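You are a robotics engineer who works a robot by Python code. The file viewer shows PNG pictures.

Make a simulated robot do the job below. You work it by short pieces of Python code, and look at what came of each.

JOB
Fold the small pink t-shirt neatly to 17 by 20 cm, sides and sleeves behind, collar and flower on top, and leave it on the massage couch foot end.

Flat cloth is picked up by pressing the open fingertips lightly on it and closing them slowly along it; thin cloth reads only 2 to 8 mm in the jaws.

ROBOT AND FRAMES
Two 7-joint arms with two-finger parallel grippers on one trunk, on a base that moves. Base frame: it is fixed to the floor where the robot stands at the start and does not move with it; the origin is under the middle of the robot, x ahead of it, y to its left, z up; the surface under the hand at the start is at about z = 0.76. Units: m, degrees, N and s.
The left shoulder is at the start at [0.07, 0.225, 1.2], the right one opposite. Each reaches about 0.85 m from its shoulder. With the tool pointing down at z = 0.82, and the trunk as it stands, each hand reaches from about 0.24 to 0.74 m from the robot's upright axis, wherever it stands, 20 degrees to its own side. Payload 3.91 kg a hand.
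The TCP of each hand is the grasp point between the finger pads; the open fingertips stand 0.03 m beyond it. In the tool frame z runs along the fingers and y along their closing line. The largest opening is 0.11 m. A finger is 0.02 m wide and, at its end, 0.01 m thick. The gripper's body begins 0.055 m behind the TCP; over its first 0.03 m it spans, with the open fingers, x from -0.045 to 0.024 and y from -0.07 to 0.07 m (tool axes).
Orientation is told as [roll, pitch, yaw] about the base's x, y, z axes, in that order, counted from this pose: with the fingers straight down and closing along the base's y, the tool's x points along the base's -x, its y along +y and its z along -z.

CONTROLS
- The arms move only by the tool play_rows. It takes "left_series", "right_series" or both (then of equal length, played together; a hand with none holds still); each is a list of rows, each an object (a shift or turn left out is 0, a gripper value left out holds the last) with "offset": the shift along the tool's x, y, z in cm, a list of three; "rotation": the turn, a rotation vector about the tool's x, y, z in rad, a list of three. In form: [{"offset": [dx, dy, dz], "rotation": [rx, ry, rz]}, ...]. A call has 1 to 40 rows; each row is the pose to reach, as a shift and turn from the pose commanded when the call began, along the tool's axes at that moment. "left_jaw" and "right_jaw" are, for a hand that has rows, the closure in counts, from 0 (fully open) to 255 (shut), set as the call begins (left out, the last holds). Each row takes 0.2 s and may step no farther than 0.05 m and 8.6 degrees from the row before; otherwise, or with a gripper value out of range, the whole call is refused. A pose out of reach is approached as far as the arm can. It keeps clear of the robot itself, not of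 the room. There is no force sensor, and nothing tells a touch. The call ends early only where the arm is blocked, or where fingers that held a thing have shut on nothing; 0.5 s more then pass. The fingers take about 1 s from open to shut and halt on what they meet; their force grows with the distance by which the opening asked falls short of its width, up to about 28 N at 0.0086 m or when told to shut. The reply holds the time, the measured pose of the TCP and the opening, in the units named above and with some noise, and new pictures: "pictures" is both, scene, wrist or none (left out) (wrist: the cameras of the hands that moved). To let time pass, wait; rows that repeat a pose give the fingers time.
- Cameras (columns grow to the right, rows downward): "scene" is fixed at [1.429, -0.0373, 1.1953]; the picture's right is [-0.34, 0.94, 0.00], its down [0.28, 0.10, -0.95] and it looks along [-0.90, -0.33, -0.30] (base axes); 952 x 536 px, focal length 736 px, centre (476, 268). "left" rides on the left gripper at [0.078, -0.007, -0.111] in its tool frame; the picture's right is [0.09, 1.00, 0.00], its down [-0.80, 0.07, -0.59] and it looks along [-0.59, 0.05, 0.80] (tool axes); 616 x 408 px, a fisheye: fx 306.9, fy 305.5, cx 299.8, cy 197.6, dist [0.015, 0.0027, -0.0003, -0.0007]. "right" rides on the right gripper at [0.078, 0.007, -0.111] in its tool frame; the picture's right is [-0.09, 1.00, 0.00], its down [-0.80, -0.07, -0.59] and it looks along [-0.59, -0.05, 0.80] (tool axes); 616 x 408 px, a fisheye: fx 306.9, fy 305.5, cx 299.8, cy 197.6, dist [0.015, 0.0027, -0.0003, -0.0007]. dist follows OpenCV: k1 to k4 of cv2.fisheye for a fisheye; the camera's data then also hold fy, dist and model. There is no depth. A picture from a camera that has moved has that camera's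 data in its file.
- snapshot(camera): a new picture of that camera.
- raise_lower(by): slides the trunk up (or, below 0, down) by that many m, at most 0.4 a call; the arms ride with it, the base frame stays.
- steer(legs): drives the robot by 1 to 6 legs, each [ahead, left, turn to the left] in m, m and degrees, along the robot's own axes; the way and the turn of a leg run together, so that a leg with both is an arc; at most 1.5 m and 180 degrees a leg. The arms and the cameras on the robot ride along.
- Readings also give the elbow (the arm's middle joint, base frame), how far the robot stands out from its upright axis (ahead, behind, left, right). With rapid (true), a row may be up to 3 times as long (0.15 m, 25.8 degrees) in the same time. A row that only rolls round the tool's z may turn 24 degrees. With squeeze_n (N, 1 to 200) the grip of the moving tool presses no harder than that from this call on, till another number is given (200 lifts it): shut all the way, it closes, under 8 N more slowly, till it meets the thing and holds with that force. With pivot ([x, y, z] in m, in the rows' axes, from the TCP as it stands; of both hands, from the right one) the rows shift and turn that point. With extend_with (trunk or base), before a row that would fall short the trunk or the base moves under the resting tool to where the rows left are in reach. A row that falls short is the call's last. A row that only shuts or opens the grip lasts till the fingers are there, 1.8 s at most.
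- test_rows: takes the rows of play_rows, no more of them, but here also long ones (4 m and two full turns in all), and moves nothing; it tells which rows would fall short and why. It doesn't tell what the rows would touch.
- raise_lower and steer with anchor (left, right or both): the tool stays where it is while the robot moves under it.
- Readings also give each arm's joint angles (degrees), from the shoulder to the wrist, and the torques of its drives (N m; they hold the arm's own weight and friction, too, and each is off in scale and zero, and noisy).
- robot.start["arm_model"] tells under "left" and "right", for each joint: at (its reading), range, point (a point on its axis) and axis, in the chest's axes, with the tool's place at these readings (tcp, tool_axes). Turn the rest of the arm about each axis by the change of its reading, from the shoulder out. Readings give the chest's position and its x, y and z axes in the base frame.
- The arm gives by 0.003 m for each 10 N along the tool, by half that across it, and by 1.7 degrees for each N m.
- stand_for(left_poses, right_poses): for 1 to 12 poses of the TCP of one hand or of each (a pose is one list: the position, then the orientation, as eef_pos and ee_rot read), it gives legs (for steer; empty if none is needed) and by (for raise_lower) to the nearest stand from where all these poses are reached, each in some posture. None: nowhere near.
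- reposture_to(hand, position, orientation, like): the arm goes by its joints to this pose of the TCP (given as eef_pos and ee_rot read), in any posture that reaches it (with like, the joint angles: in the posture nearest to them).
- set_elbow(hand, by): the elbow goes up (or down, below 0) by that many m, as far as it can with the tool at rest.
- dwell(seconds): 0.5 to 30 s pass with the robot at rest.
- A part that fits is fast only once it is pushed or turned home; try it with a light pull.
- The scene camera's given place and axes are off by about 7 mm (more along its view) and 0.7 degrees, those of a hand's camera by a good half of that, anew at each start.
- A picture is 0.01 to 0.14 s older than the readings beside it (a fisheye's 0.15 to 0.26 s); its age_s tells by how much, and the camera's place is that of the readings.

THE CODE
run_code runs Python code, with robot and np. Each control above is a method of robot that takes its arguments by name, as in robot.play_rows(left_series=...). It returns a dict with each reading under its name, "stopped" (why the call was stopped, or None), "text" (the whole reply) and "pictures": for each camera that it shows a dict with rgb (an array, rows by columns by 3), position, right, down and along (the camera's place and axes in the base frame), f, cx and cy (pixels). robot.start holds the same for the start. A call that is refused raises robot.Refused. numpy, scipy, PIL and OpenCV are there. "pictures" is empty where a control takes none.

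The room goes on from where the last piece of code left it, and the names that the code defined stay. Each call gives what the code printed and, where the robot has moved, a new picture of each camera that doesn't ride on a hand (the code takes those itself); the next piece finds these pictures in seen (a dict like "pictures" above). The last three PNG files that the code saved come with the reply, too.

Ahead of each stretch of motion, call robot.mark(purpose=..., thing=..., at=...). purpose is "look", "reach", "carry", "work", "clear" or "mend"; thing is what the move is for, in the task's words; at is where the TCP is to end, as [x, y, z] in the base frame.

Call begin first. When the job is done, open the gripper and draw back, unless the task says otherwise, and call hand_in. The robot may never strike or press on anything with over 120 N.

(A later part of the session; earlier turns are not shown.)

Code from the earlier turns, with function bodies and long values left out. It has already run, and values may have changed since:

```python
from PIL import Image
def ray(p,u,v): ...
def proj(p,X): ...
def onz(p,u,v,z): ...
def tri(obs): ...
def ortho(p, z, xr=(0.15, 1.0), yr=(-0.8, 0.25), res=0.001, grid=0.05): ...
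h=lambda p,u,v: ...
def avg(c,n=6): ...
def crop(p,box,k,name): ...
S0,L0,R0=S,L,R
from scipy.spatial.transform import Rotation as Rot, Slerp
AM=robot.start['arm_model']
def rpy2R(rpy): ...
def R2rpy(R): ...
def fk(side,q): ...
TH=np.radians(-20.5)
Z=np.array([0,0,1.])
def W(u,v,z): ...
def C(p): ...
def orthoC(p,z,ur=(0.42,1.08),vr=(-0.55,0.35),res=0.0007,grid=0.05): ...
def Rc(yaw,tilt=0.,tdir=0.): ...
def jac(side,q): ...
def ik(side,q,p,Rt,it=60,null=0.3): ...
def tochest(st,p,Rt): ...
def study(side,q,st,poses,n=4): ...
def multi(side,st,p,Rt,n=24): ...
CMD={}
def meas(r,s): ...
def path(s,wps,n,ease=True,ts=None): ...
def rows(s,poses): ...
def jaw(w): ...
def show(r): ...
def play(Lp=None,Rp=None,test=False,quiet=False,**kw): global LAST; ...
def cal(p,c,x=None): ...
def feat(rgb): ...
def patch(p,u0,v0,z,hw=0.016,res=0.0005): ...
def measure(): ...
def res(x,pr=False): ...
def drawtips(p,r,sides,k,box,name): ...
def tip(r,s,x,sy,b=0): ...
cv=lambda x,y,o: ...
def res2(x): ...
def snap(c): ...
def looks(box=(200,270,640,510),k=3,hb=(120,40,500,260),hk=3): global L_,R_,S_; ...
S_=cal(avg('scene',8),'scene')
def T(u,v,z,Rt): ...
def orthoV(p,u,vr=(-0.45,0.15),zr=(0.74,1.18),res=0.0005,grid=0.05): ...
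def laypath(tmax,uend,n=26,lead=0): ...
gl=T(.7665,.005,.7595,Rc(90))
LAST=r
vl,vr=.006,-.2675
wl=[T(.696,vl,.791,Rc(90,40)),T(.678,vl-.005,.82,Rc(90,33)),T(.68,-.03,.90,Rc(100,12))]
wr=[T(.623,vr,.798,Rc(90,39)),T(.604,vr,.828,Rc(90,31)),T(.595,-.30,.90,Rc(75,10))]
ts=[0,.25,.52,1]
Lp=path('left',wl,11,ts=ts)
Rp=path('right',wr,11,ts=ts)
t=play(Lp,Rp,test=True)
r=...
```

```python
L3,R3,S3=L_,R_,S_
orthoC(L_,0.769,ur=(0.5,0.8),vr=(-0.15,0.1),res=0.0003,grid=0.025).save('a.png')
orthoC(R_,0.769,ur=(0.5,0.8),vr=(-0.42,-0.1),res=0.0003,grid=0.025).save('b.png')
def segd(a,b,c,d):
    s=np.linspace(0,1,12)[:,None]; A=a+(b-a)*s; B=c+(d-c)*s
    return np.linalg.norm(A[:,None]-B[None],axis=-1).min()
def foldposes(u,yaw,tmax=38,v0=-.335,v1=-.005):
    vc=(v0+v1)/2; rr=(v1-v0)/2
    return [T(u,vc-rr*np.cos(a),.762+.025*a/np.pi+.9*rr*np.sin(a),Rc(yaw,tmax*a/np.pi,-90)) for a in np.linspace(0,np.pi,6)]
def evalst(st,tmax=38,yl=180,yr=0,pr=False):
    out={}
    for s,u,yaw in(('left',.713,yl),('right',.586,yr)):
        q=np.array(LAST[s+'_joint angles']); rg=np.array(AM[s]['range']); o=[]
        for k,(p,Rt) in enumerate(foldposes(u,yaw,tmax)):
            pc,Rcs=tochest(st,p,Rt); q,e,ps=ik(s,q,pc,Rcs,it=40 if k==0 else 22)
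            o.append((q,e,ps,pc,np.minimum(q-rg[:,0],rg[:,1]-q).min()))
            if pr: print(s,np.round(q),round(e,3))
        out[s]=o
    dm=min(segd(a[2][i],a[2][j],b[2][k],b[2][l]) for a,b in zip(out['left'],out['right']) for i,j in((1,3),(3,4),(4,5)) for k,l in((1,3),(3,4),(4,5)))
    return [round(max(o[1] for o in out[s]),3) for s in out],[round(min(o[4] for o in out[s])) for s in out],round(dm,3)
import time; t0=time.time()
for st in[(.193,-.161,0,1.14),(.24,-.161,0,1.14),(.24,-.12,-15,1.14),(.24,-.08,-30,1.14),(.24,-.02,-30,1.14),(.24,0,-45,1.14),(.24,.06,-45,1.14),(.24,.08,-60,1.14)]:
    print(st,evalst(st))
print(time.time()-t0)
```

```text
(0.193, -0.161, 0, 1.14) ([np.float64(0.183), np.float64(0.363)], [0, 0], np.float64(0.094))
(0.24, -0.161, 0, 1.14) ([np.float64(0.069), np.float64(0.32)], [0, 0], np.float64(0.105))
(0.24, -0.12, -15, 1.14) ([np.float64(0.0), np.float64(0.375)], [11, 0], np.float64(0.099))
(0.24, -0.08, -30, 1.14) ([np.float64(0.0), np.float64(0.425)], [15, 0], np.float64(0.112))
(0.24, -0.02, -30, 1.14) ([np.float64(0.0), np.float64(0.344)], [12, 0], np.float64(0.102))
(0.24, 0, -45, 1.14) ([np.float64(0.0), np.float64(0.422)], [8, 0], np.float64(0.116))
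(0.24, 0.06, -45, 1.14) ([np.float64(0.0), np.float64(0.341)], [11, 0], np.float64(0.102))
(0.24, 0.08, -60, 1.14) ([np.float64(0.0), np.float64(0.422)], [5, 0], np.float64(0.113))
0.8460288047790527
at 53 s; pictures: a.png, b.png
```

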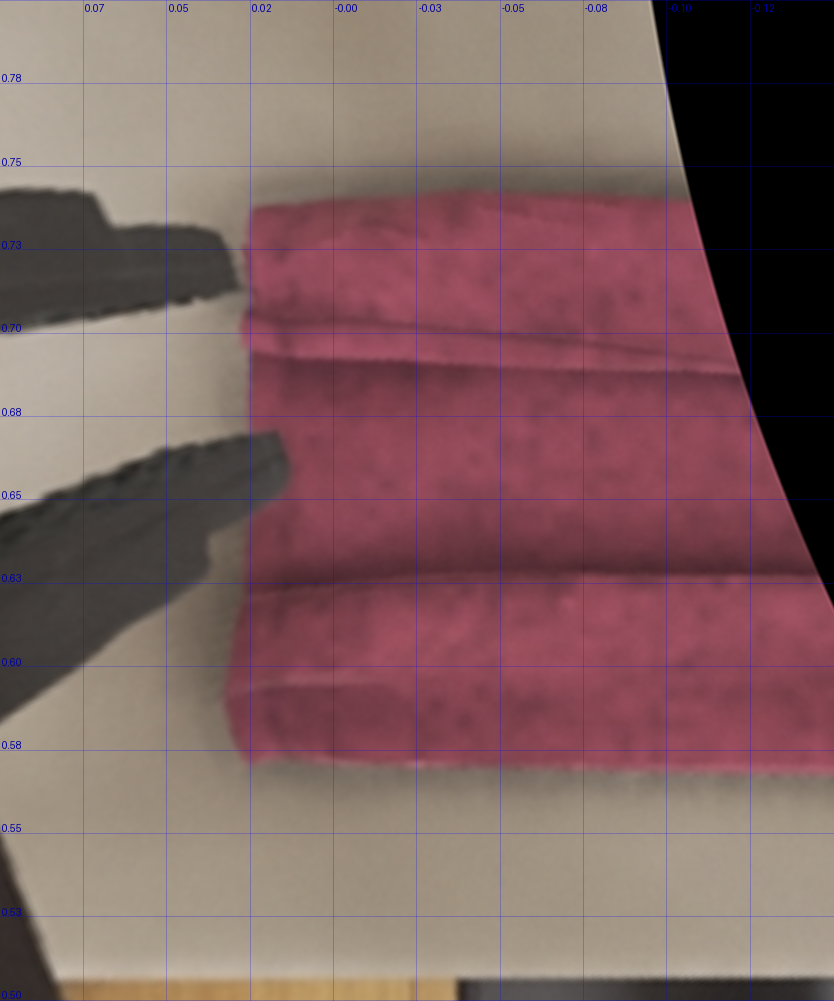

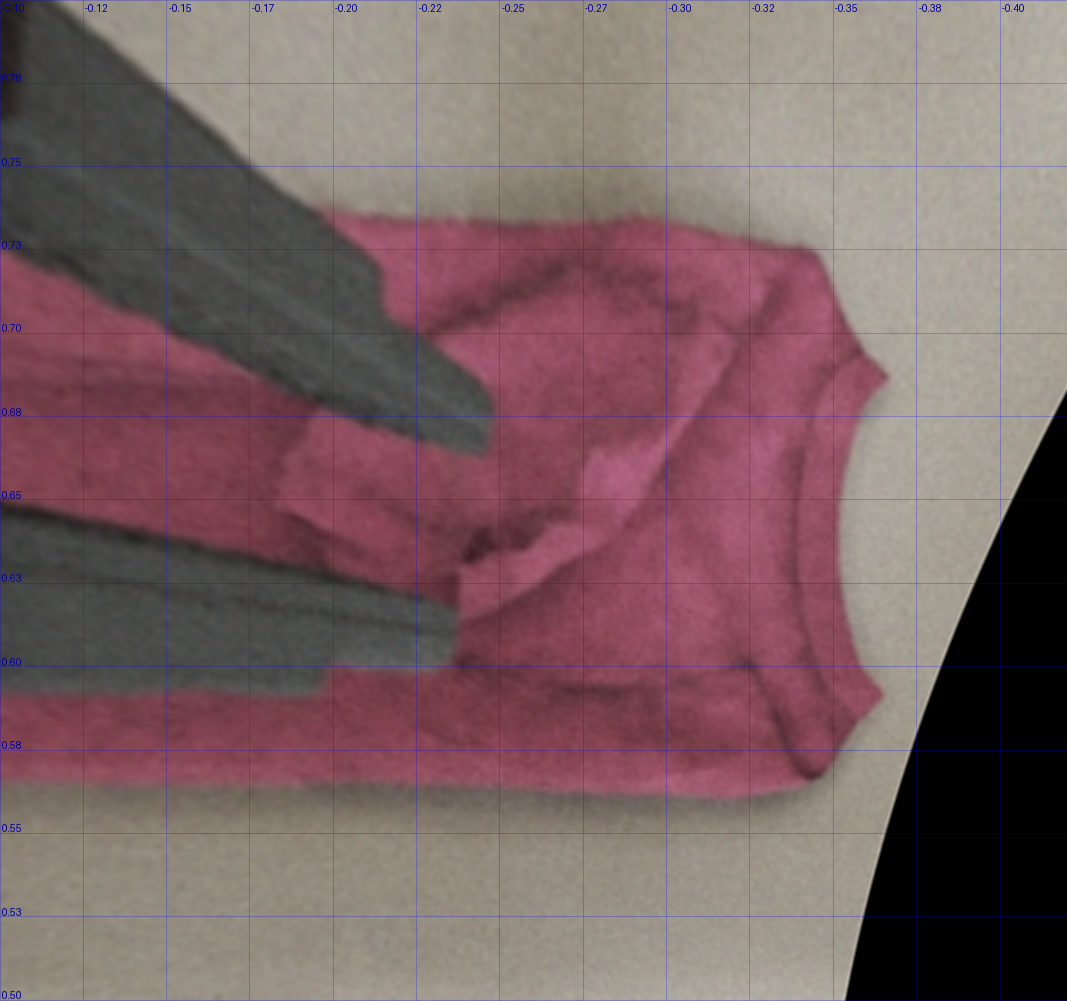

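```python
def feas(s,st,pose,q0=None,it=40):
    q=np.array(LAST[s+'_joint angles']) if q0 is None else q0; rg=np.array(AM[s]['range'])
    q,e,ps=ik(s,q,*tochest(st,*pose),it=it)
    return q,e,np.minimum(q-rg[:,0],rg[:,1]-q).min(),ps
resu=[]
for u0 in(.193,.24):
  for hd in(0,-15,-30,-45):
    for v0 in(-.161,-.11,-.06,0,.05):
      for zc in(1.08,1.14,1.22):
        st=(u0,v0,hd,zc)
        q,e,m,_=feas('left',st,T(.711,-.338,.76,Rc(180)))
        if e>.001 or m<2: continue
        q2,e2,m2,_=feas('right',st,T(.585,-.338,.76,Rc(0)))
        if e2>.001 or m2<2: continue
        best=-1
        for tl in range(0,46,5):
            q2,e2,m3,_=feas('right',st,T(.588,-.005,.79,Rc(0,tl,-90)),q2,it=25)
            if e2>.001 or m3<2: break
            best=tl
        resu.append((best,st,round(m),round(m2)))
for x in sorted(resu,key=lambda x:-x[0])[:25]: print(x)
print([x for x in resu if x[1][0]==.193][:40])
```

```text
(0, (0.24, 0, -30, 1.08), 7, 14)
(0, (0.24, 0, -30, 1.14), 4, 15)
(-1, (0.193, -0.161, -15, 1.08), 14, 12)
(-1, (0.193, -0.161, -15, 1.14), 14, 12)
(-1, (0.193, -0.161, -15, 1.22), 13, 13)
(-1, (0.193, -0.11, -15, 1.08), 3, 12)
(-1, (0.193, -0.161, -30, 1.08), 15, 13)
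(-1, (0.193, -0.161, -30, 1.14), 15, 13)
(-1, (0.193, -0.161, -30, 1.22), 17, 13)
(-1, (0.193, -0.11, -30, 1.08), 14, 14)
(-1, (0.193, -0.11, -30, 1.14), 15, 14)
(-1, (0.193, -0.11, -30, 1.22), 16, 15)
(-1, (0.193, -0.06, -30, 1.08), 13, 14)
(-1, (0.193, -0.06, -30, 1.14), 13, 14)
(-1, (0.193, -0.06, -30, 1.22), 14, 15)
(-1, (0.193, -0.161, -45, 1.08), 11, 6)
(-1, (0.193, -0.161, -45, 1.14), 14, 6)
(-1, (0.193, -0.161, -45, 1.22), 18, 5)
(-1, (0.193, -0.11, -45, 1.08), 13, 12)
(-1, (0.193, -0.11, -45, 1.14), 14, 11)
(-1, (0.193, -0.11, -45, 1.22), 17, 10)
(-1, (0.193, -0.06, -45, 1.08), 13, 14)
(-1, (0.193, -0.06, -45, 1.14), 14, 14)
(-1, (0.193, -0.06, -45, 1.22), 17, 13)
(-1, (0.193, 0, -45, 1.08), 12, 14)
[(-1, (0.193, -0.161, -15, 1.08), 14, 12), (-1, (0.193, -0.161, -15, 1.14), 14, 12), (-1, (0.193, -0.161, -15, 1.22), 13, 13), (-1, (0.193, -0.11, -15, 1.08), 3, 12), (-1, (0.193, -0.161, -30, 1.08), 15, 13), (-1, (0.193, -0.161, -30, 1.14), 15, 13), (-1, (0.193, -0.161, -30, 1.22), 17, 13), (-1, (0.193, -0.11, -30, 1.08), 14, 14), (-1, (0.193, -0.11, -30, 1.14), 15, 14), (-1, (0.193, -0.11, -30, 1.22), 16, 15), (-1, (0.193, -0.06, -30, 1.08), 13, 14), (-1, (0.193, -0.06, -30, 1.14), 13, 14), (-1, (0.193, -0.06, -30, 1.22), 14, 15), (-1, (0.193, -0.161, -45, 1.08), 11, 6), (-1, (0.193, -0.161, -45, 1.14), 14, 6), (-1, (0.193, -0.161, -45, 1.22), 18, 5), (-1, (0.193, -0.11, -45, 1.08), 13, 12), (-1, (0.193, -0.11, -45, 1.14), 14, 11), (-1, (0.193, -0.11, -45, 1.22), 17, 10), (-1, (0.193, -0.06, -45, 1.08), 13, 14), (-1, (0.193, -0.06, -45, 1.14), 14, 14), (-1, (0.193, -0.06, -45, 1.22), 17, 13), (-1, (0.193, 0, -45, 1.08), 12, 14), (-1, (0.193, 0, -45, 1.14), 13, 14), (-1, (0.193, 0, -45, 1.22), 15, 14), (-1, (0.193, 0.05, -45, 1.08), 11, 14), (-1, (0.193, 0.05, -45,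 1.14), 14, 14)]
at 53 s; pictures: none, as the robot has not moved
```

```python
def clear(pl,pr): return min(segd(pl[i],pl[j],pr[k],pr[l]) for i,j in((1,3),(3,4),(4,5)) for k,l in((1,3),(3,4),(4,5)))
resu=[]
for u0 in(.193,.24):
  for hd in(0,-10,-20,-30,-45):
    for v0 in(-.2,-.161,-.12,-.08,-.04,0,.04):
      for zc in(1.14,1.22):
        st=(u0,v0,hd,zc)
        q,e,m,pl=feas('left',st,T(.711,-.338,.76,Rc(180)))
        if e>.001 or m<2: continue
        q2,e2,m2,pr=feas('right',st,T(.585,-.338,.76,Rc(0)))
        if e2>.001 or m2<2: continue
        c0=clear(pl,pr); best=-1; c1=0
        for tl in range(0,46,5):
            q2,e2,m3,pr=feas('right',st,T(.588,-.18,.79,Rc(0,tl,-90)),q2,it=25)
            q,e,m4,pl=feas('left',st,T(.714,-.18,.79,Rc(180,tl,-90)),q,it=25)
            if e2>.001 or m3<2 or e>.001: break
            best=tl; c1=clear(pl,pr)
        resu.append((best,st,round(m),round(m2),round(float(c0),3),round(float(c1),3),np.round(q2).tolist()))
for x in sorted(resu,key=lambda x:-x[0])[:22]: print(x)
print()
for x in sorted([x for x in resu if x[1][0]==.193],key=lambda x:-x[0])[:8]: print(x)
```

```text
(25, (0.24, 0, -30, 1.14), 4, 15, 0.089, 0.126, [106.0, -23.0, -121.0, 89.0, -83.0, 10.0, 166.0])
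(20, (0.193, -0.08, -20, 1.14), 2, 14, 0.078, 0.126, [103.0, -23.0, -120.0, 79.0, -83.0, 14.0, 166.0])
(20, (0.24, -0.04, -30, 1.14), 13, 15, 0.105, 0.126, [104.0, -23.0, -117.0, 87.0, -83.0, 10.0, 166.0])
(20, (0.24, -0.04, -30, 1.22), 13, 16, 0.111, 0.126, [87.0, -23.0, -121.0, 76.0, -84.0, -4.0, 162.0])
(15, (0.193, -0.12, -20, 1.14), 13, 13, 0.098, 0.126, [101.0, -23.0, -116.0, 76.0, -83.0, 13.0, 166.0])
(15, (0.193, -0.12, -20, 1.22), 11, 14, 0.099, 0.121, [84.0, -23.0, -117.0, 65.0, -84.0, -2.0, 161.0])
(15, (0.193, -0.04, -30, 1.14), 12, 15, 0.093, 0.126, [102.0, -22.0, -117.0, 77.0, -80.0, 10.0, 156.0])
(15, (0.193, -0.04, -30, 1.22), 5, 16, 0.075, 0.126, [84.0, -22.0, -117.0, 66.0, -83.0, -5.0, 150.0])
(15, (0.24, -0.12, -20, 1.22), 14, 14, 0.109, 0.126, [86.0, -22.0, -117.0, 78.0, -84.0, -2.0, 171.0])
(15, (0.24, -0.08, -20, 1.22), 4, 15, 0.103, 0.126, [88.0, -15.0, -118.0, 85.0, -82.0, -3.0, 171.0])
(15, (0.24, -0.08, -30, 1.14), 15, 14, 0.11, 0.126, [102.0, -23.0, -113.0, 85.0, -83.0, 9.0, 166.0])
(15, (0.24, -0.08, -30, 1.22), 15, 15, 0.115, 0.126, [84.0, -23.0, -116.0, 74.0, -84.0, -6.0, 161.0])
(15, (0.24, 0.04, -45, 1.14), 13, 15, 0.108, 0.126, [103.0, -22.0, -115.0, 82.0, -79.0, 5.0, 147.0])
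(15, (0.24, 0.04, -45, 1.22), 14, 16, 0.111, 0.125, [84.0, -22.0, -116.0, 71.0, -81.0, -10.0, 141.0])
(10, (0.193, -0.2, -10, 1.22), 13, 12, 0.097, 0.109, [82.0, -21.0, -113.0, 65.0, -84.0, -1.0, 168.0])
(10, (0.193, -0.161, -20, 1.14), 15, 13, 0.104, 0.126, [98.0, -23.0, -112.0, 72.0, -83.0, 11.0, 166.0])
(10, (0.193, -0.161, -20, 1.22), 15, 13, 0.107, 0.119, [80.0, -23.0, -111.0, 61.0, -84.0, -5.0, 159.0])
(10, (0.193, -0.08, -30, 1.14), 14, 14, 0.106, 0.126, [100.0, -23.0, -113.0, 75.0, -80.0, 10.0, 157.0])
(10, (0.193, -0.08, -30, 1.22), 14, 15, 0.109, 0.126, [82.0, -23.0, -113.0, 64.0, -82.0, -6.0, 150.0])
(10, (0.193, 0.04, -45, 1.14), 12, 14, 0.092, 0.126, [98.0, -23.0, -114.0, 68.0, -79.0, 7.0, 136.0])
(10, (0.193, 0.04, -45, 1.22), 9, 15, 0.074, 0.126, [80.0, -23.0, -110.0, 56.0, -81.0, -11.0, 127.0])
(10, (0.24, -0.161, -20, 1.22), 16, 13, 0.11, 0.125, [83.0, -23.0, -113.0, 75.0, -83.0, -4.0, 170.0])

(20, (0.193, -0.08, -20, 1.14), 2, 14, 0.078, 0.126, [103.0, -23.0, -120.0, 79.0, -83.0, 14.0, 166.0])
(15, (0.193, -0.12, -20, 1.14), 13, 13, 0.098, 0.126, [101.0, -23.0, -116.0, 76.0, -83.0, 13.0, 166.0])
(15, (0.193, -0.12, -20, 1.22), 11, 14, 0.099, 0.121, [84.0, -23.0, -117.0, 65.0, -84.0, -2.0, 161.0])
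(15, (0.193, -0.04, -30, 1.14), 12, 15, 0.093, 0.126, [102.0, -22.0, -117.0, 77.0, -80.0, 10.0, 156.0])
(15, (0.193, -0.04, -30, 1.22), 5, 16, 0.075, 0.126, [84.0, -22.0, -117.0, 66.0, -83.0, -5.0, 150.0])
(10, (0.193, -0.2, -10, 1.22), 13, 12, 0.097, 0.109, [82.0, -21.0, -113.0, 65.0, -84.0, -1.0, 168.0])
(10, (0.193, -0.161, -20, 1.14), 15, 13, 0.104, 0.126, [98.0, -23.0, -112.0, 72.0, -83.0, 11.0, 166.0])
(10, (0.193, -0.161, -20, 1.22), 15, 13, 0.107, 0.119, [80.0, -23.0, -111.0, 61.0, -84.0, -5.0, 159.0])
at 53 s; pictures: none, as the robot has not moved
```

```python
X,e=tri([(L3,60+929/2,302/2),(R3,60+954/2,(733-520)/2)]); print('estop',C(X),e)
zb=X[2]-0.02
a=orthoC(L3,zb,ur=(-0.15,0.65),vr=(-0.6,0.45),res=0.0015,grid=0.1); b=orthoC(R3,zb,ur=(-0.15,0.65),vr=(-0.6,0.45),res=0.0015,grid=0.1)
im=Image.new('RGB',(a.width*2,a.height)); im.paste(a,(0,0)); im.paste(b,(a.width,0)); im.save('a.png')
a=orthoC(cal(L0,'left'),zb,ur=(0.2,0.8),vr=(-0.6,0.7),res=0.0015,grid=0.1); b=orthoC(cal(R0,'right'),zb,ur=(0.2,0.8),vr=(-0.6,0.7),res=0.0015,grid=0.1)
im=Image.new('RGB',(a.width,a.height*2)); im.paste(a,(0,0)); im.paste(b,(0,a.height)); im.save('b.png')
print('stool foot',C(tri([(cal(L0,'left'),356,55),(cal(R0,'right'),449,76)])[0]))
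```

```text
estop [0.11268497 0.03254152 0.25734658] [array([0.5, 0.6]), array([-0.7, -0.3])]
stool foot [0.48301517 0.35814348 0.03467357]
at 53 s; pictures: a.png, b.png
```

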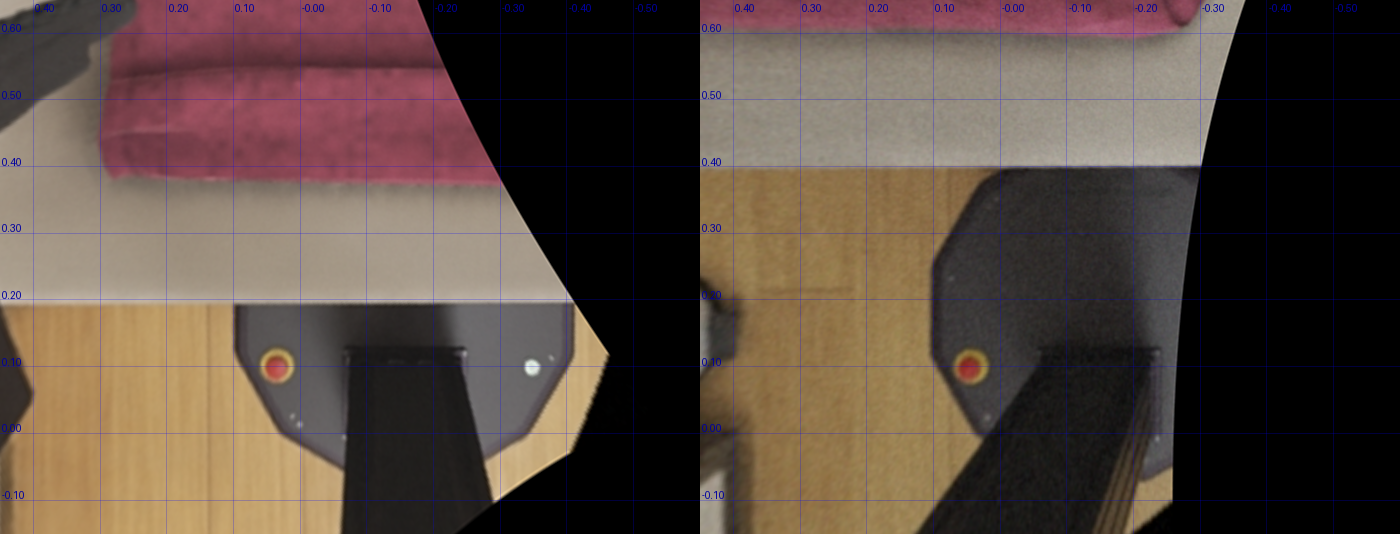

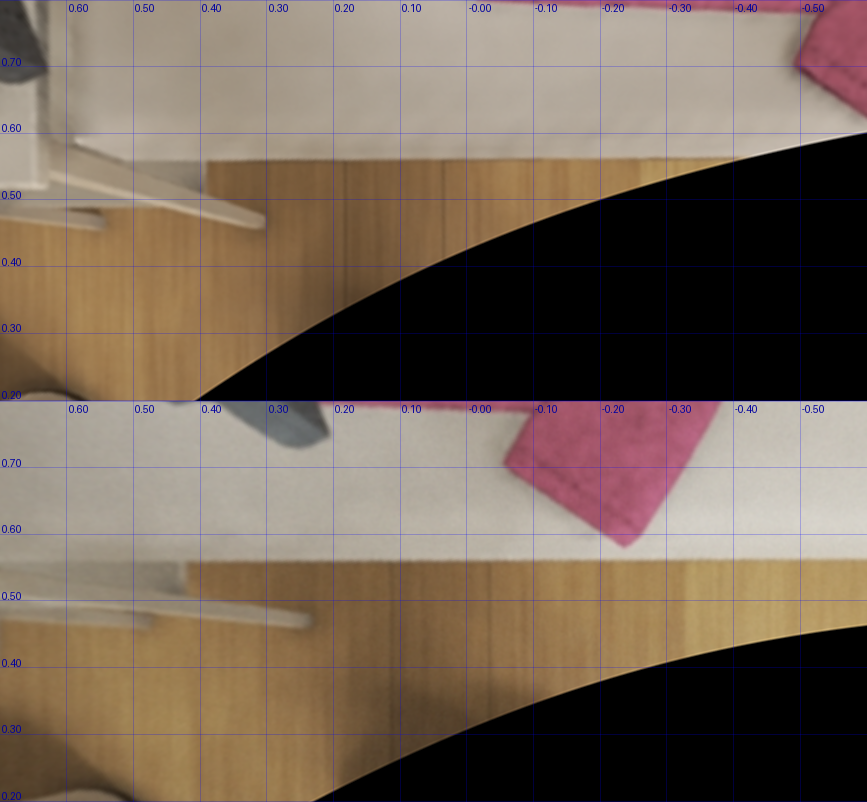

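```python
resu=[]
for u0 in(.275,):
  for hd in(-20,-28,-36,-45,-55):
    for v0 in(-.08,-.04,0,.03,.06):
      for zc in(1.14,1.24):
        st=(u0,v0,hd,zc)
        q,e,m,pl=feas('left',st,T(.710,-.34,.76,Rc(180)))
        if e>.001 or m<4: continue
        q2,e2,m2,pr=feas('right',st,T(.581,-.34,.76,Rc(-5)))
        if e2>.001 or m2<4: continue
        c0=clear(pl,pr); bs=[]
        for v1 in(-.18,-.11,-.03):
            best=-1; qq=q2
            for tl in range(0,46,5):
                qq,e2,m3,pr=feas('right',st,T(.588,v1,.79,Rc(12,tl,-76)),qq,it=25)
                if e2>.001 or m3<2: break
                best=tl
            bs.append(best)
        resu.append((bs,st,round(m),round(m2),round(float(c0),3)))
for x in sorted(resu,key=lambda x:-sum(x[0]))[:22]: print(x)
```

```text
([30, 20, 5], (0.275, 0.03, -36, 1.14), 10, 15, 0.105)
([25, 15, 0], (0.275, -0.04, -28, 1.14), 14, 14, 0.107)
([25, 15, 0], (0.275, 0, -36, 1.14), 14, 15, 0.11)
([25, 15, 0], (0.275, 0, -36, 1.24), 14, 17, 0.122)
([25, 15, 0], (0.275, 0.06, -45, 1.14), 13, 15, 0.11)
([25, 15, 0], (0.275, 0.06, -45, 1.24), 11, 17, 0.104)
([20, 15, 0], (0.275, -0.08, -20, 1.24), 6, 15, 0.117)
([20, 15, 0], (0.275, -0.04, -28, 1.24), 10, 16, 0.12)
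([25, 10, -1], (0.275, 0.03, -45, 1.24), 15, 17, 0.125)
([20, 10, -1], (0.275, 0.03, -45, 1.14), 14, 15, 0.114)
([20, 5, -1], (0.275, -0.08, -28, 1.14), 16, 13, 0.111)
([20, 5, -1], (0.275, -0.04, -36, 1.14), 15, 14, 0.114)
([20, 5, -1], (0.275, -0.04, -36, 1.24), 16, 16, 0.123)
([20, 5, -1], (0.275, 0, -45, 1.24), 17, 16, 0.127)
([20, 5, -1], (0.275, 0.06, -55, 1.24), 17, 16, 0.127)
([15, 5, -1], (0.275, -0.08, -28, 1.24), 15, 15, 0.118)
([15, 5, -1], (0.275, 0, -45, 1.14), 15, 15, 0.118)
([10, 5, 0], (0.275, -0.08, -20, 1.14), 10, 12, 0.104)
([15, 0, -1], (0.275, 0.06, -55, 1.14), 14, 15, 0.118)
([15, -1, -1], (0.275, 0.03, -55, 1.24), 17, 15, 0.129)
([10, 0, -1], (0.275, -0.08, -36, 1.14), 16, 14, 0.118)
([10, 0, -1], (0.275, -0.08, -36, 1.24), 17, 15, 0.123)
at 53 s; pictures: none, as the robot has not moved
```

```python
def stance_now():
    x,y,hd=LAST['robot x, y, heading']; c=C([x,y,0]); return c[0],c[1],hd-np.degrees(TH)
def xform(st_from,st_to):
    Rd=Rot.from_euler('z',st_to[2]-st_from[2],degrees=True).as_matrix(); a=W(st_from[0],st_from[1],0); b=W(st_to[0],st_to[1],0)
    return lambda pose:(b+Rd@(pose[0]-a),Rd@pose[1])
def chain(s,start,segs):
    keep=CMD[s]; CMD[s]=start; out=[]
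    for w,n in segs:
        pp=path(s,w,n); out+=pp; CMD[s]=pp[-1]
    CMD[s]=keep; return out
def trial(st,v1,tl,tr):
    now=stance_now(); fw=xform(now,st); bk=xform(st,now)
    uL,uR=.710,.581
    sl=[([T(uL,-.335,.83,Rc(175)),T(uL,-.339,.76,Rc(180))],14),([T(uL,-.335,.86,Rc(180,3,-90)),T(uL,-.32,.95,Rc(180,10,-90))],8),([T(uL,(v1-.32)/2+.02,.90,Rc(178,tl*.7,-92)),T(uL+.004,v1,.79,Rc(175,tl,-95))],10),([T(uL+.004,v1+.035,.795,Rc(175,tl*.8,-95))],3)]
    sr=[([T(uR,-.339,.83,Rc(0)),T(uR,-.339,.76,Rc(-3))],14),([T(uR,-.335,.86,Rc(0,3,-90)),T(uR,-.32,.95,Rc(3,8,-85))],8),([T(uR,(v1-.32)/2+.02,.90,Rc(7,tr*.8,-80)),T(uR+.006,v1,.79,Rc(10,tr,-78))],10),([T(uR+.006,v1+.035,.795,Rc(10,tr*.6,-78))],3)]
    Lp=[bk(p) for p in chain('left',fw(CMD['left']),sl)]; Rp=[bk(p) for p in chain('right',fw(CMD['right']),sr)]
    print(st,v1,tl,tr,end=': '); return play(Lp,Rp,test=True)
print(stance_now())
for st in[(.275,0,-36),(.275,.03,-36),(.275,-.04,-28),(.275,.05,-43)]:
    for v1,tr in[(-.16,22),(-.12,15)]:
        trial(st,v1,30,tr)
```

```text
(np.float64(0.19293727093331645), np.float64(-0.16081607346532262), np.float64(-0.3000000000000007))
(0.275, 0, -36) -0.16 30 22: every row is in reach
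(0.275, 0, -36) -0.12 30 15: every row is in reach
(0.275, 0.03, -36) -0.16 30 22: every row is in reach
(0.275, 0.03, -36) -0.12 30 15: every row is in reach
(0.275, -0.04, -28) -0.16 30 22: every row is in reach
(0.275, -0.04, -28) -0.12 30 15: every row is in reach
(0.275, 0.05, -43) -0.16 30 22: every row is in reach
(0.275, 0.05, -43) -0.12 30 15: every row is in reach
at 53 s; pictures: scene
```

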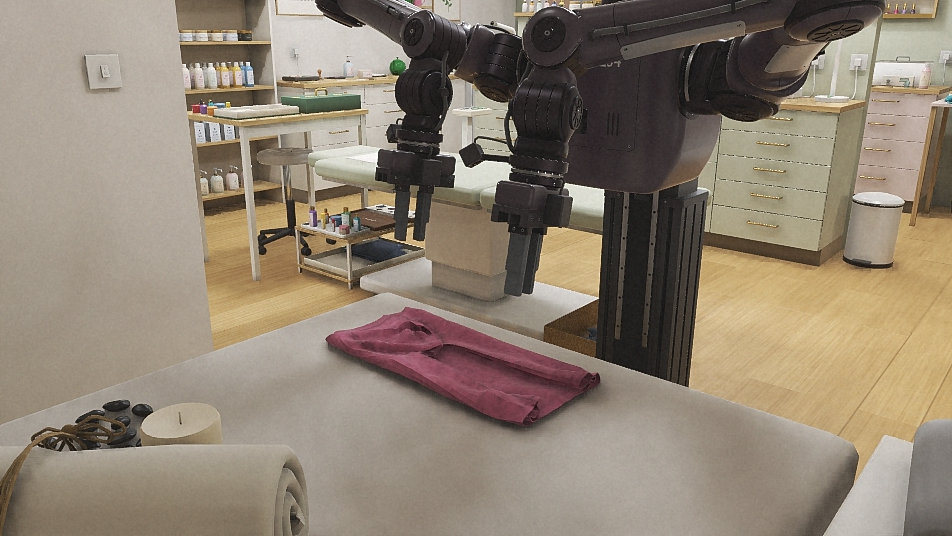

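```python
def pairtest(st,uL,uR):
    now=stance_now(); fw=xform(now,st); bk=xform(st,now)
    Lp=[bk(p) for p in chain('left',fw(CMD['left']),[([T(uL,-.335,.83,Rc(175)),T(uL,-.339,.76,Rc(180))],14)])]
    Rp=[bk(p) for p in chain('right',fw(CMD['right']),[([T(uR,-.339,.83,Rc(0)),T(uR,-.339,.76,Rc(-3))],14)])]
    print(st,uL,uR,end=': '); play(Lp,Rp,test=True)
for st in[(.275,.03,-36),(.275,.01,-36)]:
    for uR in(.595,.61,.63,.68): pairtest(st,.71,uR)
    for v1,tr in[(-.16,30),(-.12,22),(-.08,15),(-.03,5)]: trial(st,v1,35,tr)
```

```text
(0.275, 0.03, -36) 0.71 0.595: every row is in reach
(0.275, 0.03, -36) 0.71 0.61: right hand would fall short: row 9 (row 9: the arm would meet the other arm; short by 0.007 m and 1.0 degrees; another posture of the arm reaches the last pose; with extend_with the robot looks for a place from which the rows are in reach)
(0.275, 0.03, -36) 0.71 0.63: left hand would fall short: row 7, 8 (row 7: the arm would meet the other arm; short by 0.01 m and 5.0 degrees; another posture of the arm reaches the last pose; with extend_with the robot looks for a place from which the rows are in reach)
right hand would fall short: row 7, 8 (row 7: the arm would meet the other arm; short by 0.008 m and 2.0 degrees; another posture of the arm reaches the last pose; with extend_with the robot looks for a place from which the rows are in reach)
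(0.275, 0.03, -36) 0.71 0.68: every row is in reach
(0.275, 0.03, -36) -0.16 35 30: right hand would fall short: row 31, 32 (row 31: the arm would meet the robot's body; short by 0.01 m and 0.0 degrees; another posture of the arm reaches the last pose; with extend_with the robot looks for a place from which the rows are in reach)
(0.275, 0.03, -36) -0.12 35 22: right hand would fall short: row 32 (row 32: the arm would meet the robot's body; short by 0.007 m and 0.0 degrees; another posture of the arm reaches the last pose; with extend_with the robot looks for a place from which the rows are in reach)
(0.275, 0.03, -36) -0.08 35 15: right hand would fall short: row 32 (row 32: the arm would meet the robot's body; short by 0.01 m and 0.0 degrees; another posture of the arm reaches the last pose; with extend_with the robot looks for a place from which the rows are in reach)
(0.275, 0.03, -36) -0.03 35 5: right hand would fall short: row 33, 35 (row 33: the arm would meet the robot's body; short by 0.01 m and 1.0 degrees; the last pose is in reach with the trunk moved by -0.45 m; with extend_with the robot looks for a place from which the rows are in reach)
(0.275, 0.01, -36) 0.71 0.595: every row is in reach
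(0.275, 0.01, -36) 0.71 0.61: right hand would fall short: row 9 (row 9: the arm would meet the other arm; short by 0.007 m and 1.0 degrees; another posture of the arm reaches the last pose; with extend_with the robot looks for a place from which the rows are in reach)
(0.275, 0.01, -36) 0.71 0.63: left hand would fall short: row 7, 8 (row 7: the arm would meet the other arm; short by 0.009 m and 5.0 degrees; another posture of the arm reaches the last pose; with extend_with the robot looks for a place from which the rows are in reach)
right hand would fall short: row 7, 8 (row 7: the arm would meet the other arm; short by 0.008 m and 2.0 degrees; another posture of the arm reaches the last pose; with extend_with the robot looks for a place from which the rows are in reach)
(0.275, 0.01, -36) 0.71 0.68: left hand would fall short: row 6 (row 6: the arm would meet the other arm; short by 0.006 m and 3.0 degrees; another posture of the arm reaches the last pose; with extend_with the robot looks for a place from which the rows are in reach)
right hand would fall short: row 6 (row 6: the arm would meet the other arm; short by 0.021 m and 4.0 degrees; another posture of the arm reaches the last pose; with extend_with the robot looks for a place from which the rows are in reach)
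(0.275, 0.01, -36) -0.16 35 30: right hand would fall short: row 30, 31, 32, 33 (row 30: the arm would meet the robot's body; short by 0.009 m and 0.0 degrees; another posture of the arm reaches the last pose; with extend_with the robot looks for a place from which the rows are in reach)
(0.275, 0.01, -36) -0.12 35 22: right hand would fall short: row 31, 32, 33 (row 31: the arm would meet the robot's body; short by 0.015 m and 0.0 degrees; another posture of the arm reaches the last pose; with extend_with the robot looks for a place from which the rows are in reach)
(0.275, 0.01, -36) -0.08 35 15: right hand would fall short: row 31, 32, 33, 34, 35 (row 31: the arm would meet the robot's body; short by 0.009 m and 0.0 degrees; the last pose is in reach with the trunk moved by 0.15 m; with extend_with the robot looks for a place from which the rows are in reach)
(0.275, 0.01, -36) -0.03 35 5: right hand would fall short: row 32, 33, 34, 35 (row 32: the arm would meet the robot's body; short by 0.02 m and 0.0 degrees; the last pose is in reach with the trunk moved by -0.45 m; with extend_with the robot looks for a place from which the rows are in reach)
at 53 s; pictures: scene
```

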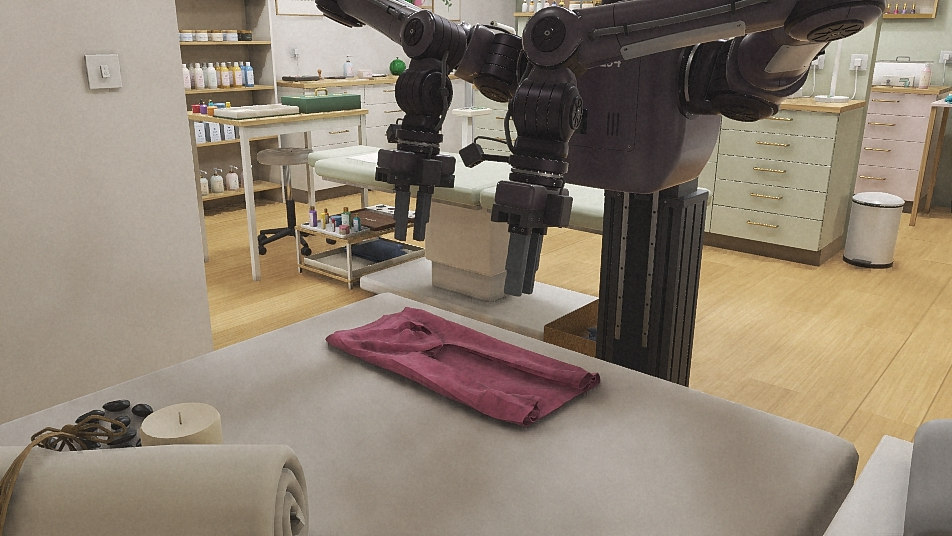

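```python
uL,uR=.710,.581
gl=T(uL,-.339,.761,Rc(180)); gr=T(uR,-.339,.761,Rc(-3))
robot.mark(purpose='reach',thing='shoulders of the t-shirt',at=[float(x) for x in gl[0]])
old=stance_now()
r=robot.steer(legs=[[0.017,0.204,-35.7]]); LAST=r
new=stance_now(); print(new,r['stopped']); fw=xform(old,new)
for s in('left','right'): CMD[s]=fw(CMD[s])
show(r)
S4=snap('scene'); L4=snap('left'); R4=snap('right')
orthoC(L4,0.769,ur=(0.5,0.8),vr=(-0.42,0.1),res=0.0005,grid=0.025).save('a.png')
orthoC(R4,0.769,ur=(0.5,0.8),vr=(-0.42,0.1),res=0.0005,grid=0.025).save('b.png')
```

```text
(np.float64(0.2689884653372953), np.float64(0.028400273158662857), np.float64(-36.1)) None
t 55.4 stopped None
left uvz [ 0.7362 -0.1501  0.9308] d_cmd mm [ 0.7 -3.3  1.5] rot err [-0.1 -0.1  0.1] w 0.0211 
   q [116.7, 35.9, -112.4, 112.0, -72.8, 5.6, -94.8] tau [15.49, -0.61, 6.74, -3.22, 0.09, -0.14, -0.05]
right uvz [ 0.5106 -0.3217  0.9295] d_cmd mm [ 1.1 -5.  -0. ] rot err [ 0.2 -0.1  0.3] w 0.0214 
   q [122.9, 40.9, -114.6, 129.0, -72.0, 7.5, 100.0] tau [12.7, -1.73, 6.44, -2.84, 0.08, -0.19, -0.03]
at 55 s; pictures: scene, a.png, b.png
```

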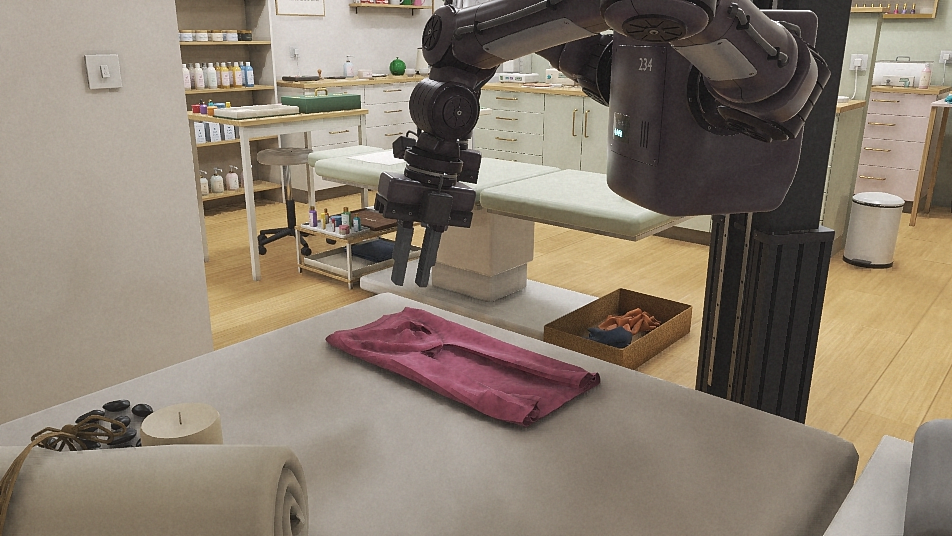

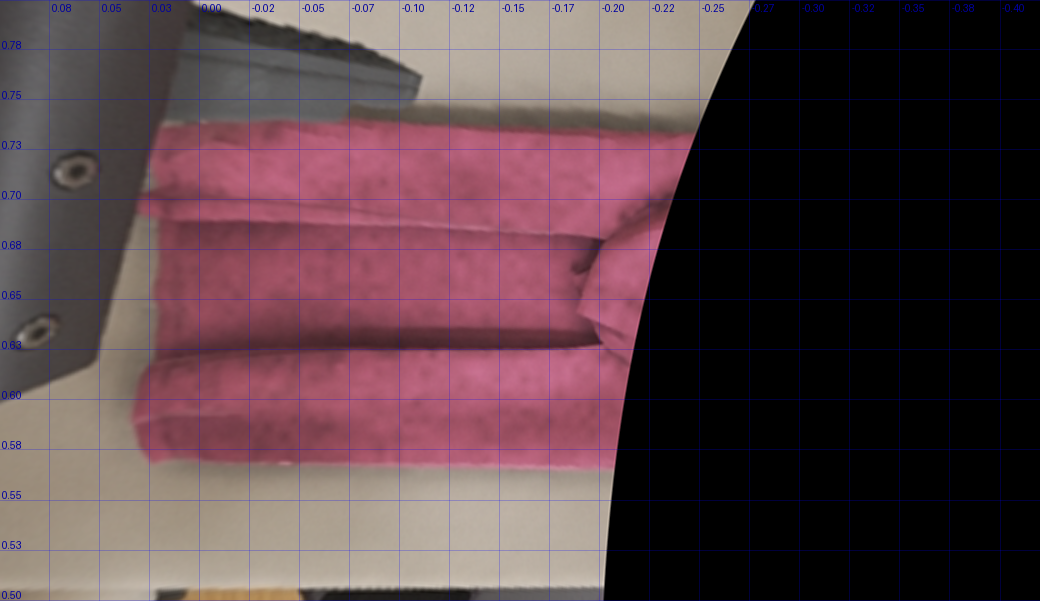

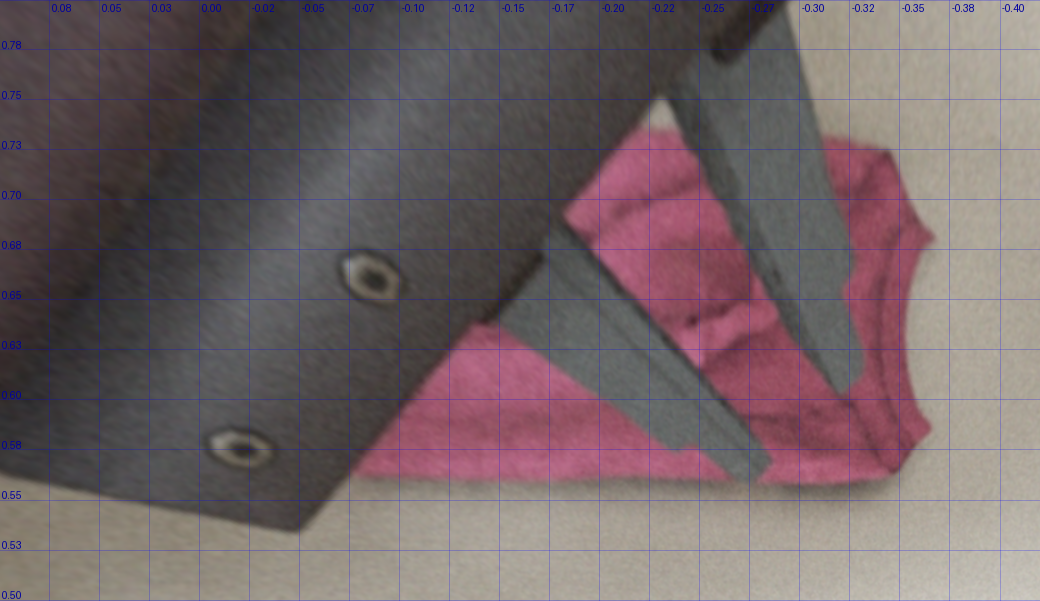

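```python
for s in('left','right'): CMD[s]=meas(LAST,s)
Lp=path('left',[T(.722,-.275,.865,Rc(135,4,-30)),T(.709,-.338,.812,Rc(180))],17)
Rp=path('right',[T(.548,-.332,.862,Rc(15,4,-30)),T(.580,-.338,.812,Rc(-3))],17)
t=play(Lp,Rp,test=True); assert 'every row' in t['text']
print(min(np.linalg.norm((a[0]-b[0])[:2]) for a,b in zip(Lp,Rp)))
r=play(Lp,Rp,left_jaw=jaw(.044),right_jaw=jaw(.044))
looks(box=(280,220,630,450),k=3)
a=orthoC(L_,0.767,ur=(0.54,0.76),vr=(-0.40,-0.25),res=0.00025,grid=0.01); b=orthoC(R_,0.767,ur=(0.54,0.76),vr=(-0.40,-0.25),res=0.00025,grid=0.01)
im=Image.new('RGB',(a.width*2,a.height)); im.paste(a,(0,0)); im.paste(b,(a.width,0)); im.save('c.png')
```

```text
every row is in reach
0.1290000000000001
t 60.0 stopped None
left uvz [ 0.7099 -0.3371  0.8414] d_cmd mm [ 0.9  0.9 -0.6] rot err [ 0.   0.1 -0.3] w 0.0439 
   q [96.9, -8.0, -114.4, 50.2, -74.2, 21.2, 5.6] tau [20.47, 1.14, 4.57, -3.08, -0.08, 0.13, -0.06]
right uvz [ 0.5809 -0.3371  0.842 ] d_cmd mm [ 0.9  0.9 -0. ] rot err [ 0.  -0.2  0. ] w 0.0442 
   q [105.7, 28.2, -116.4, 102.4, -68.5, 9.3, 129.7] tau [16.85, -0.62, 7.65, -1.69, -0.12, 0.09, -0.04]
["left joints allow a turn about the tool's z of: [0.0, -170.0]", "right joints allow a turn about the tool's z of: [40.0, -170.0]"]
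at 60 s; pictures: scene, a.png, b.png, c.png
```

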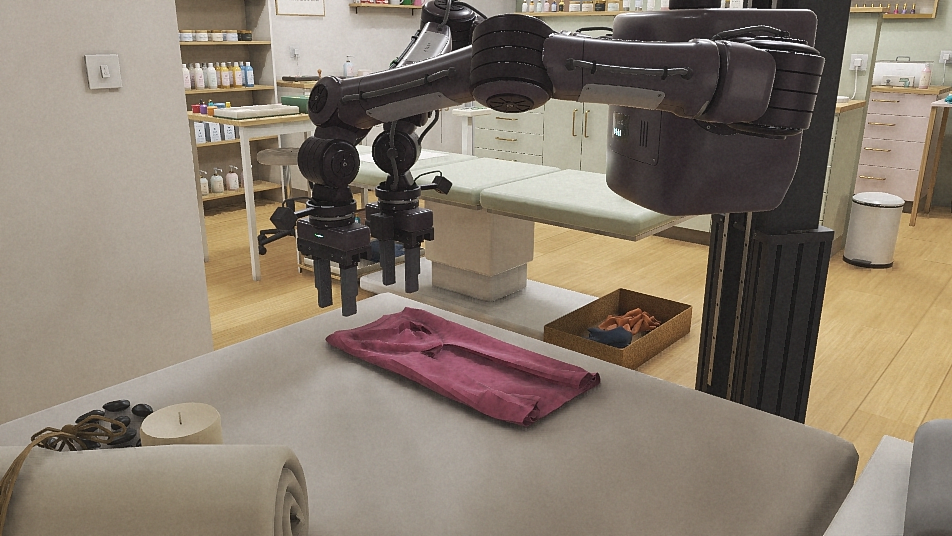

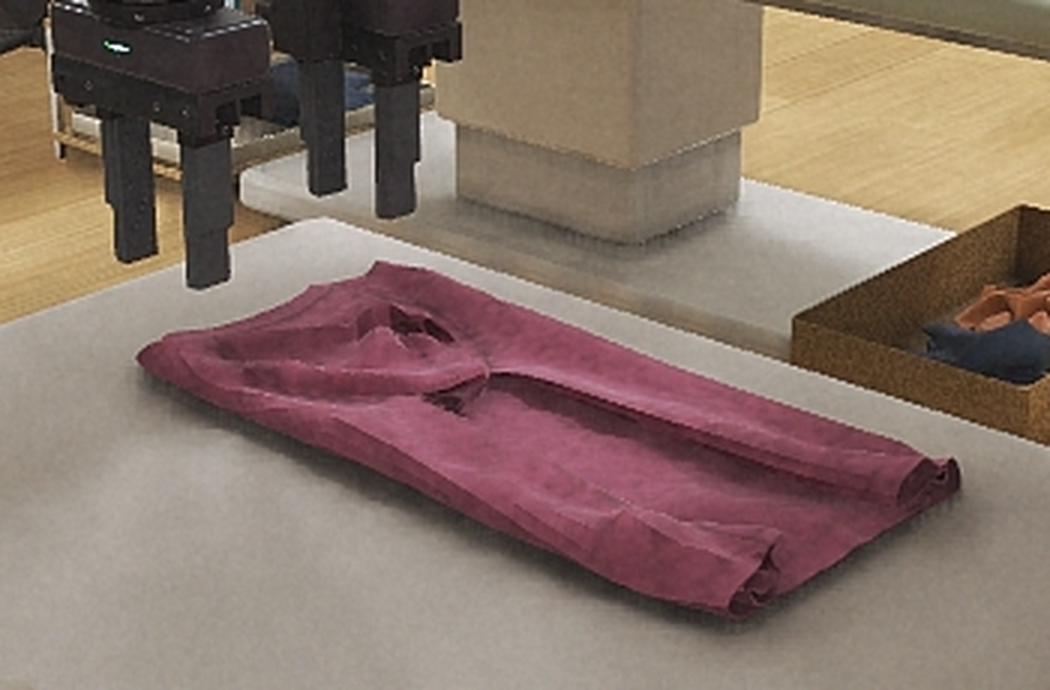

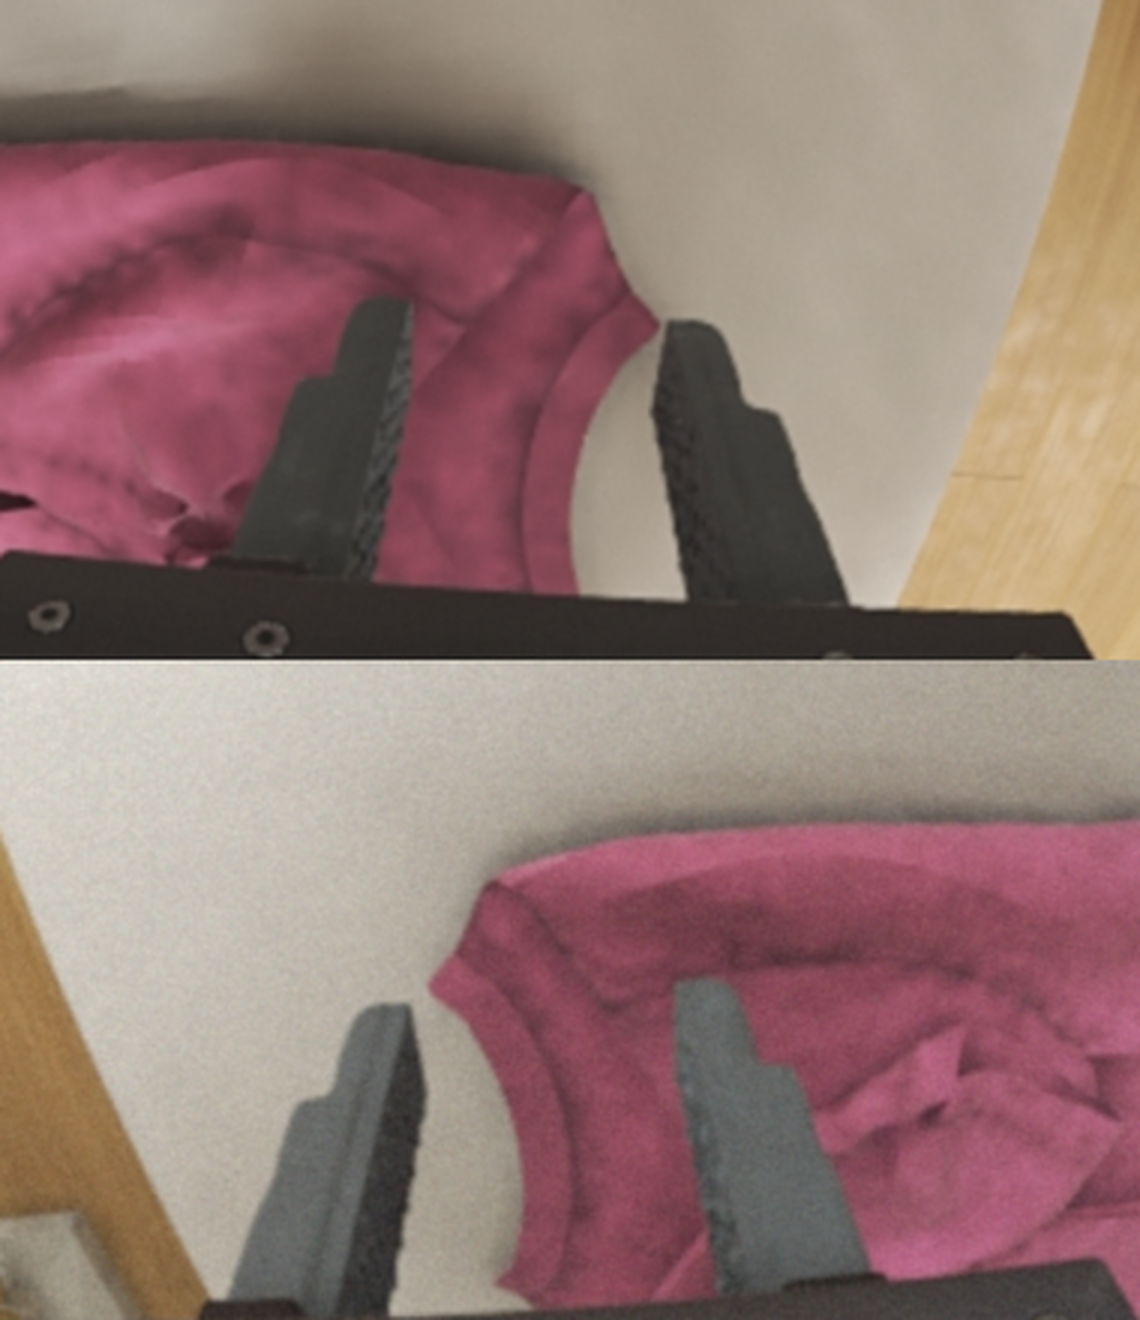

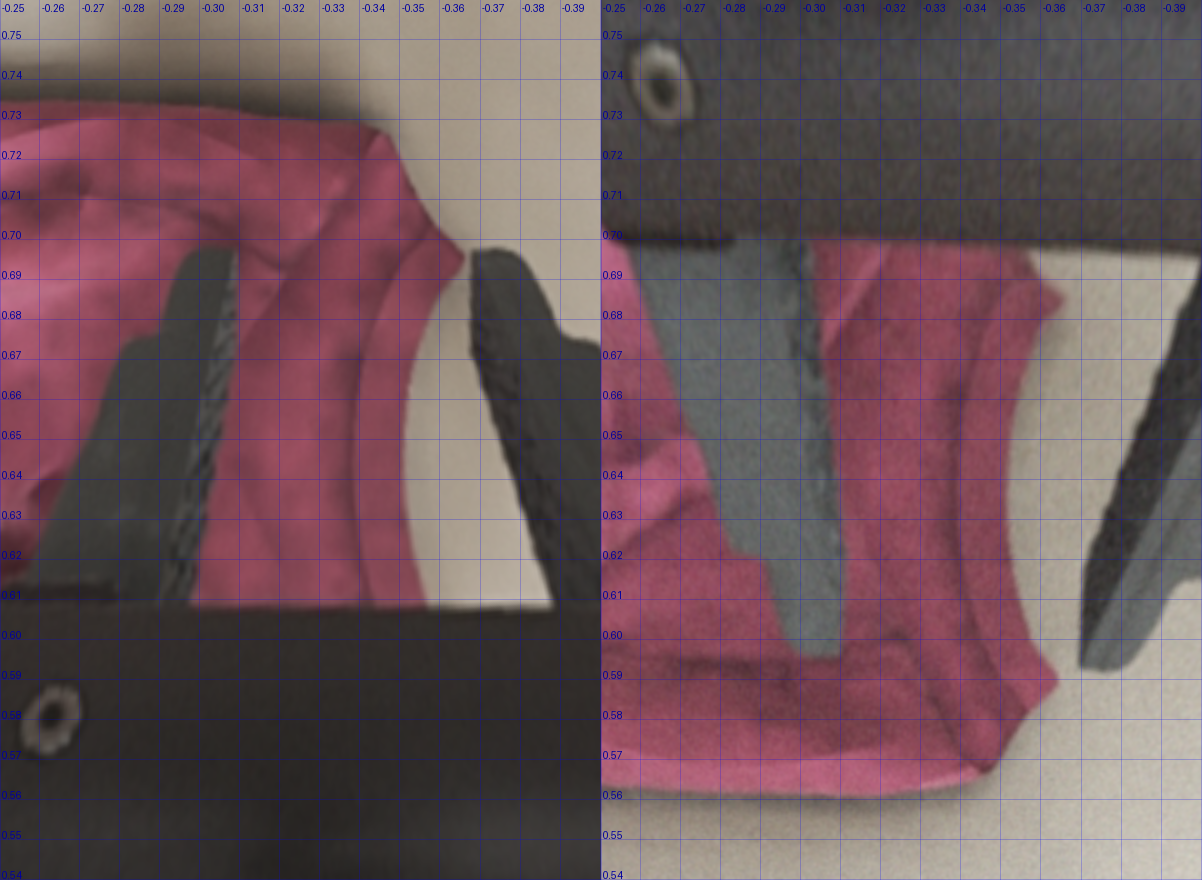

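```python
uL,uR=.7125,.5765
gl=T(uL,-.342,.761,Rc(180)); gr=T(uR,-.342,.761,Rc(-3))
Lp=path('left',[(gl[0]+Z*.018,gl[1]),gl],7,ts=[0,.55,1]); Rp=path('right',[(gr[0]+Z*.018,gr[1]),gr],7,ts=[0,.55,1])
t=play(Lp,Rp,test=True); assert 'every row' in t['text']
r=play(Lp,Rp)
looks(box=(280,250,500,400),k=5)
```

```text
every row is in reach
t 61.6 stopped None
left uvz [ 0.7135 -0.3412  0.7944] d_cmd mm [1.  0.8 3.4] rot err [ 0.1 -0.1 -0.4] w 0.0439 
   q [91.1, -11.4, -118.1, 42.8, -70.6, 20.9, 3.4] tau [16.32, -0.21, 2.86, -2.43, 0.11, 0.25, -0.03]
right uvz [ 0.5771 -0.3412  0.7937] d_cmd mm [0.6 0.8 2.7] rot err [ 0.1 -0.3  0. ] w 0.0442 
   q [99.9, 27.6, -118.7, 99.4, -64.6, 4.6, 127.5] tau [14.87, -0.25, 6.2, -0.89, 0.32, -0.11, -0.01]
["left joints allow a turn about the tool's z of: [20.0, -180.0]", "right joints allow a turn about the tool's z of: [50.0, -310.0]"]
at 62 s; pictures: scene, a.png, b.png
```

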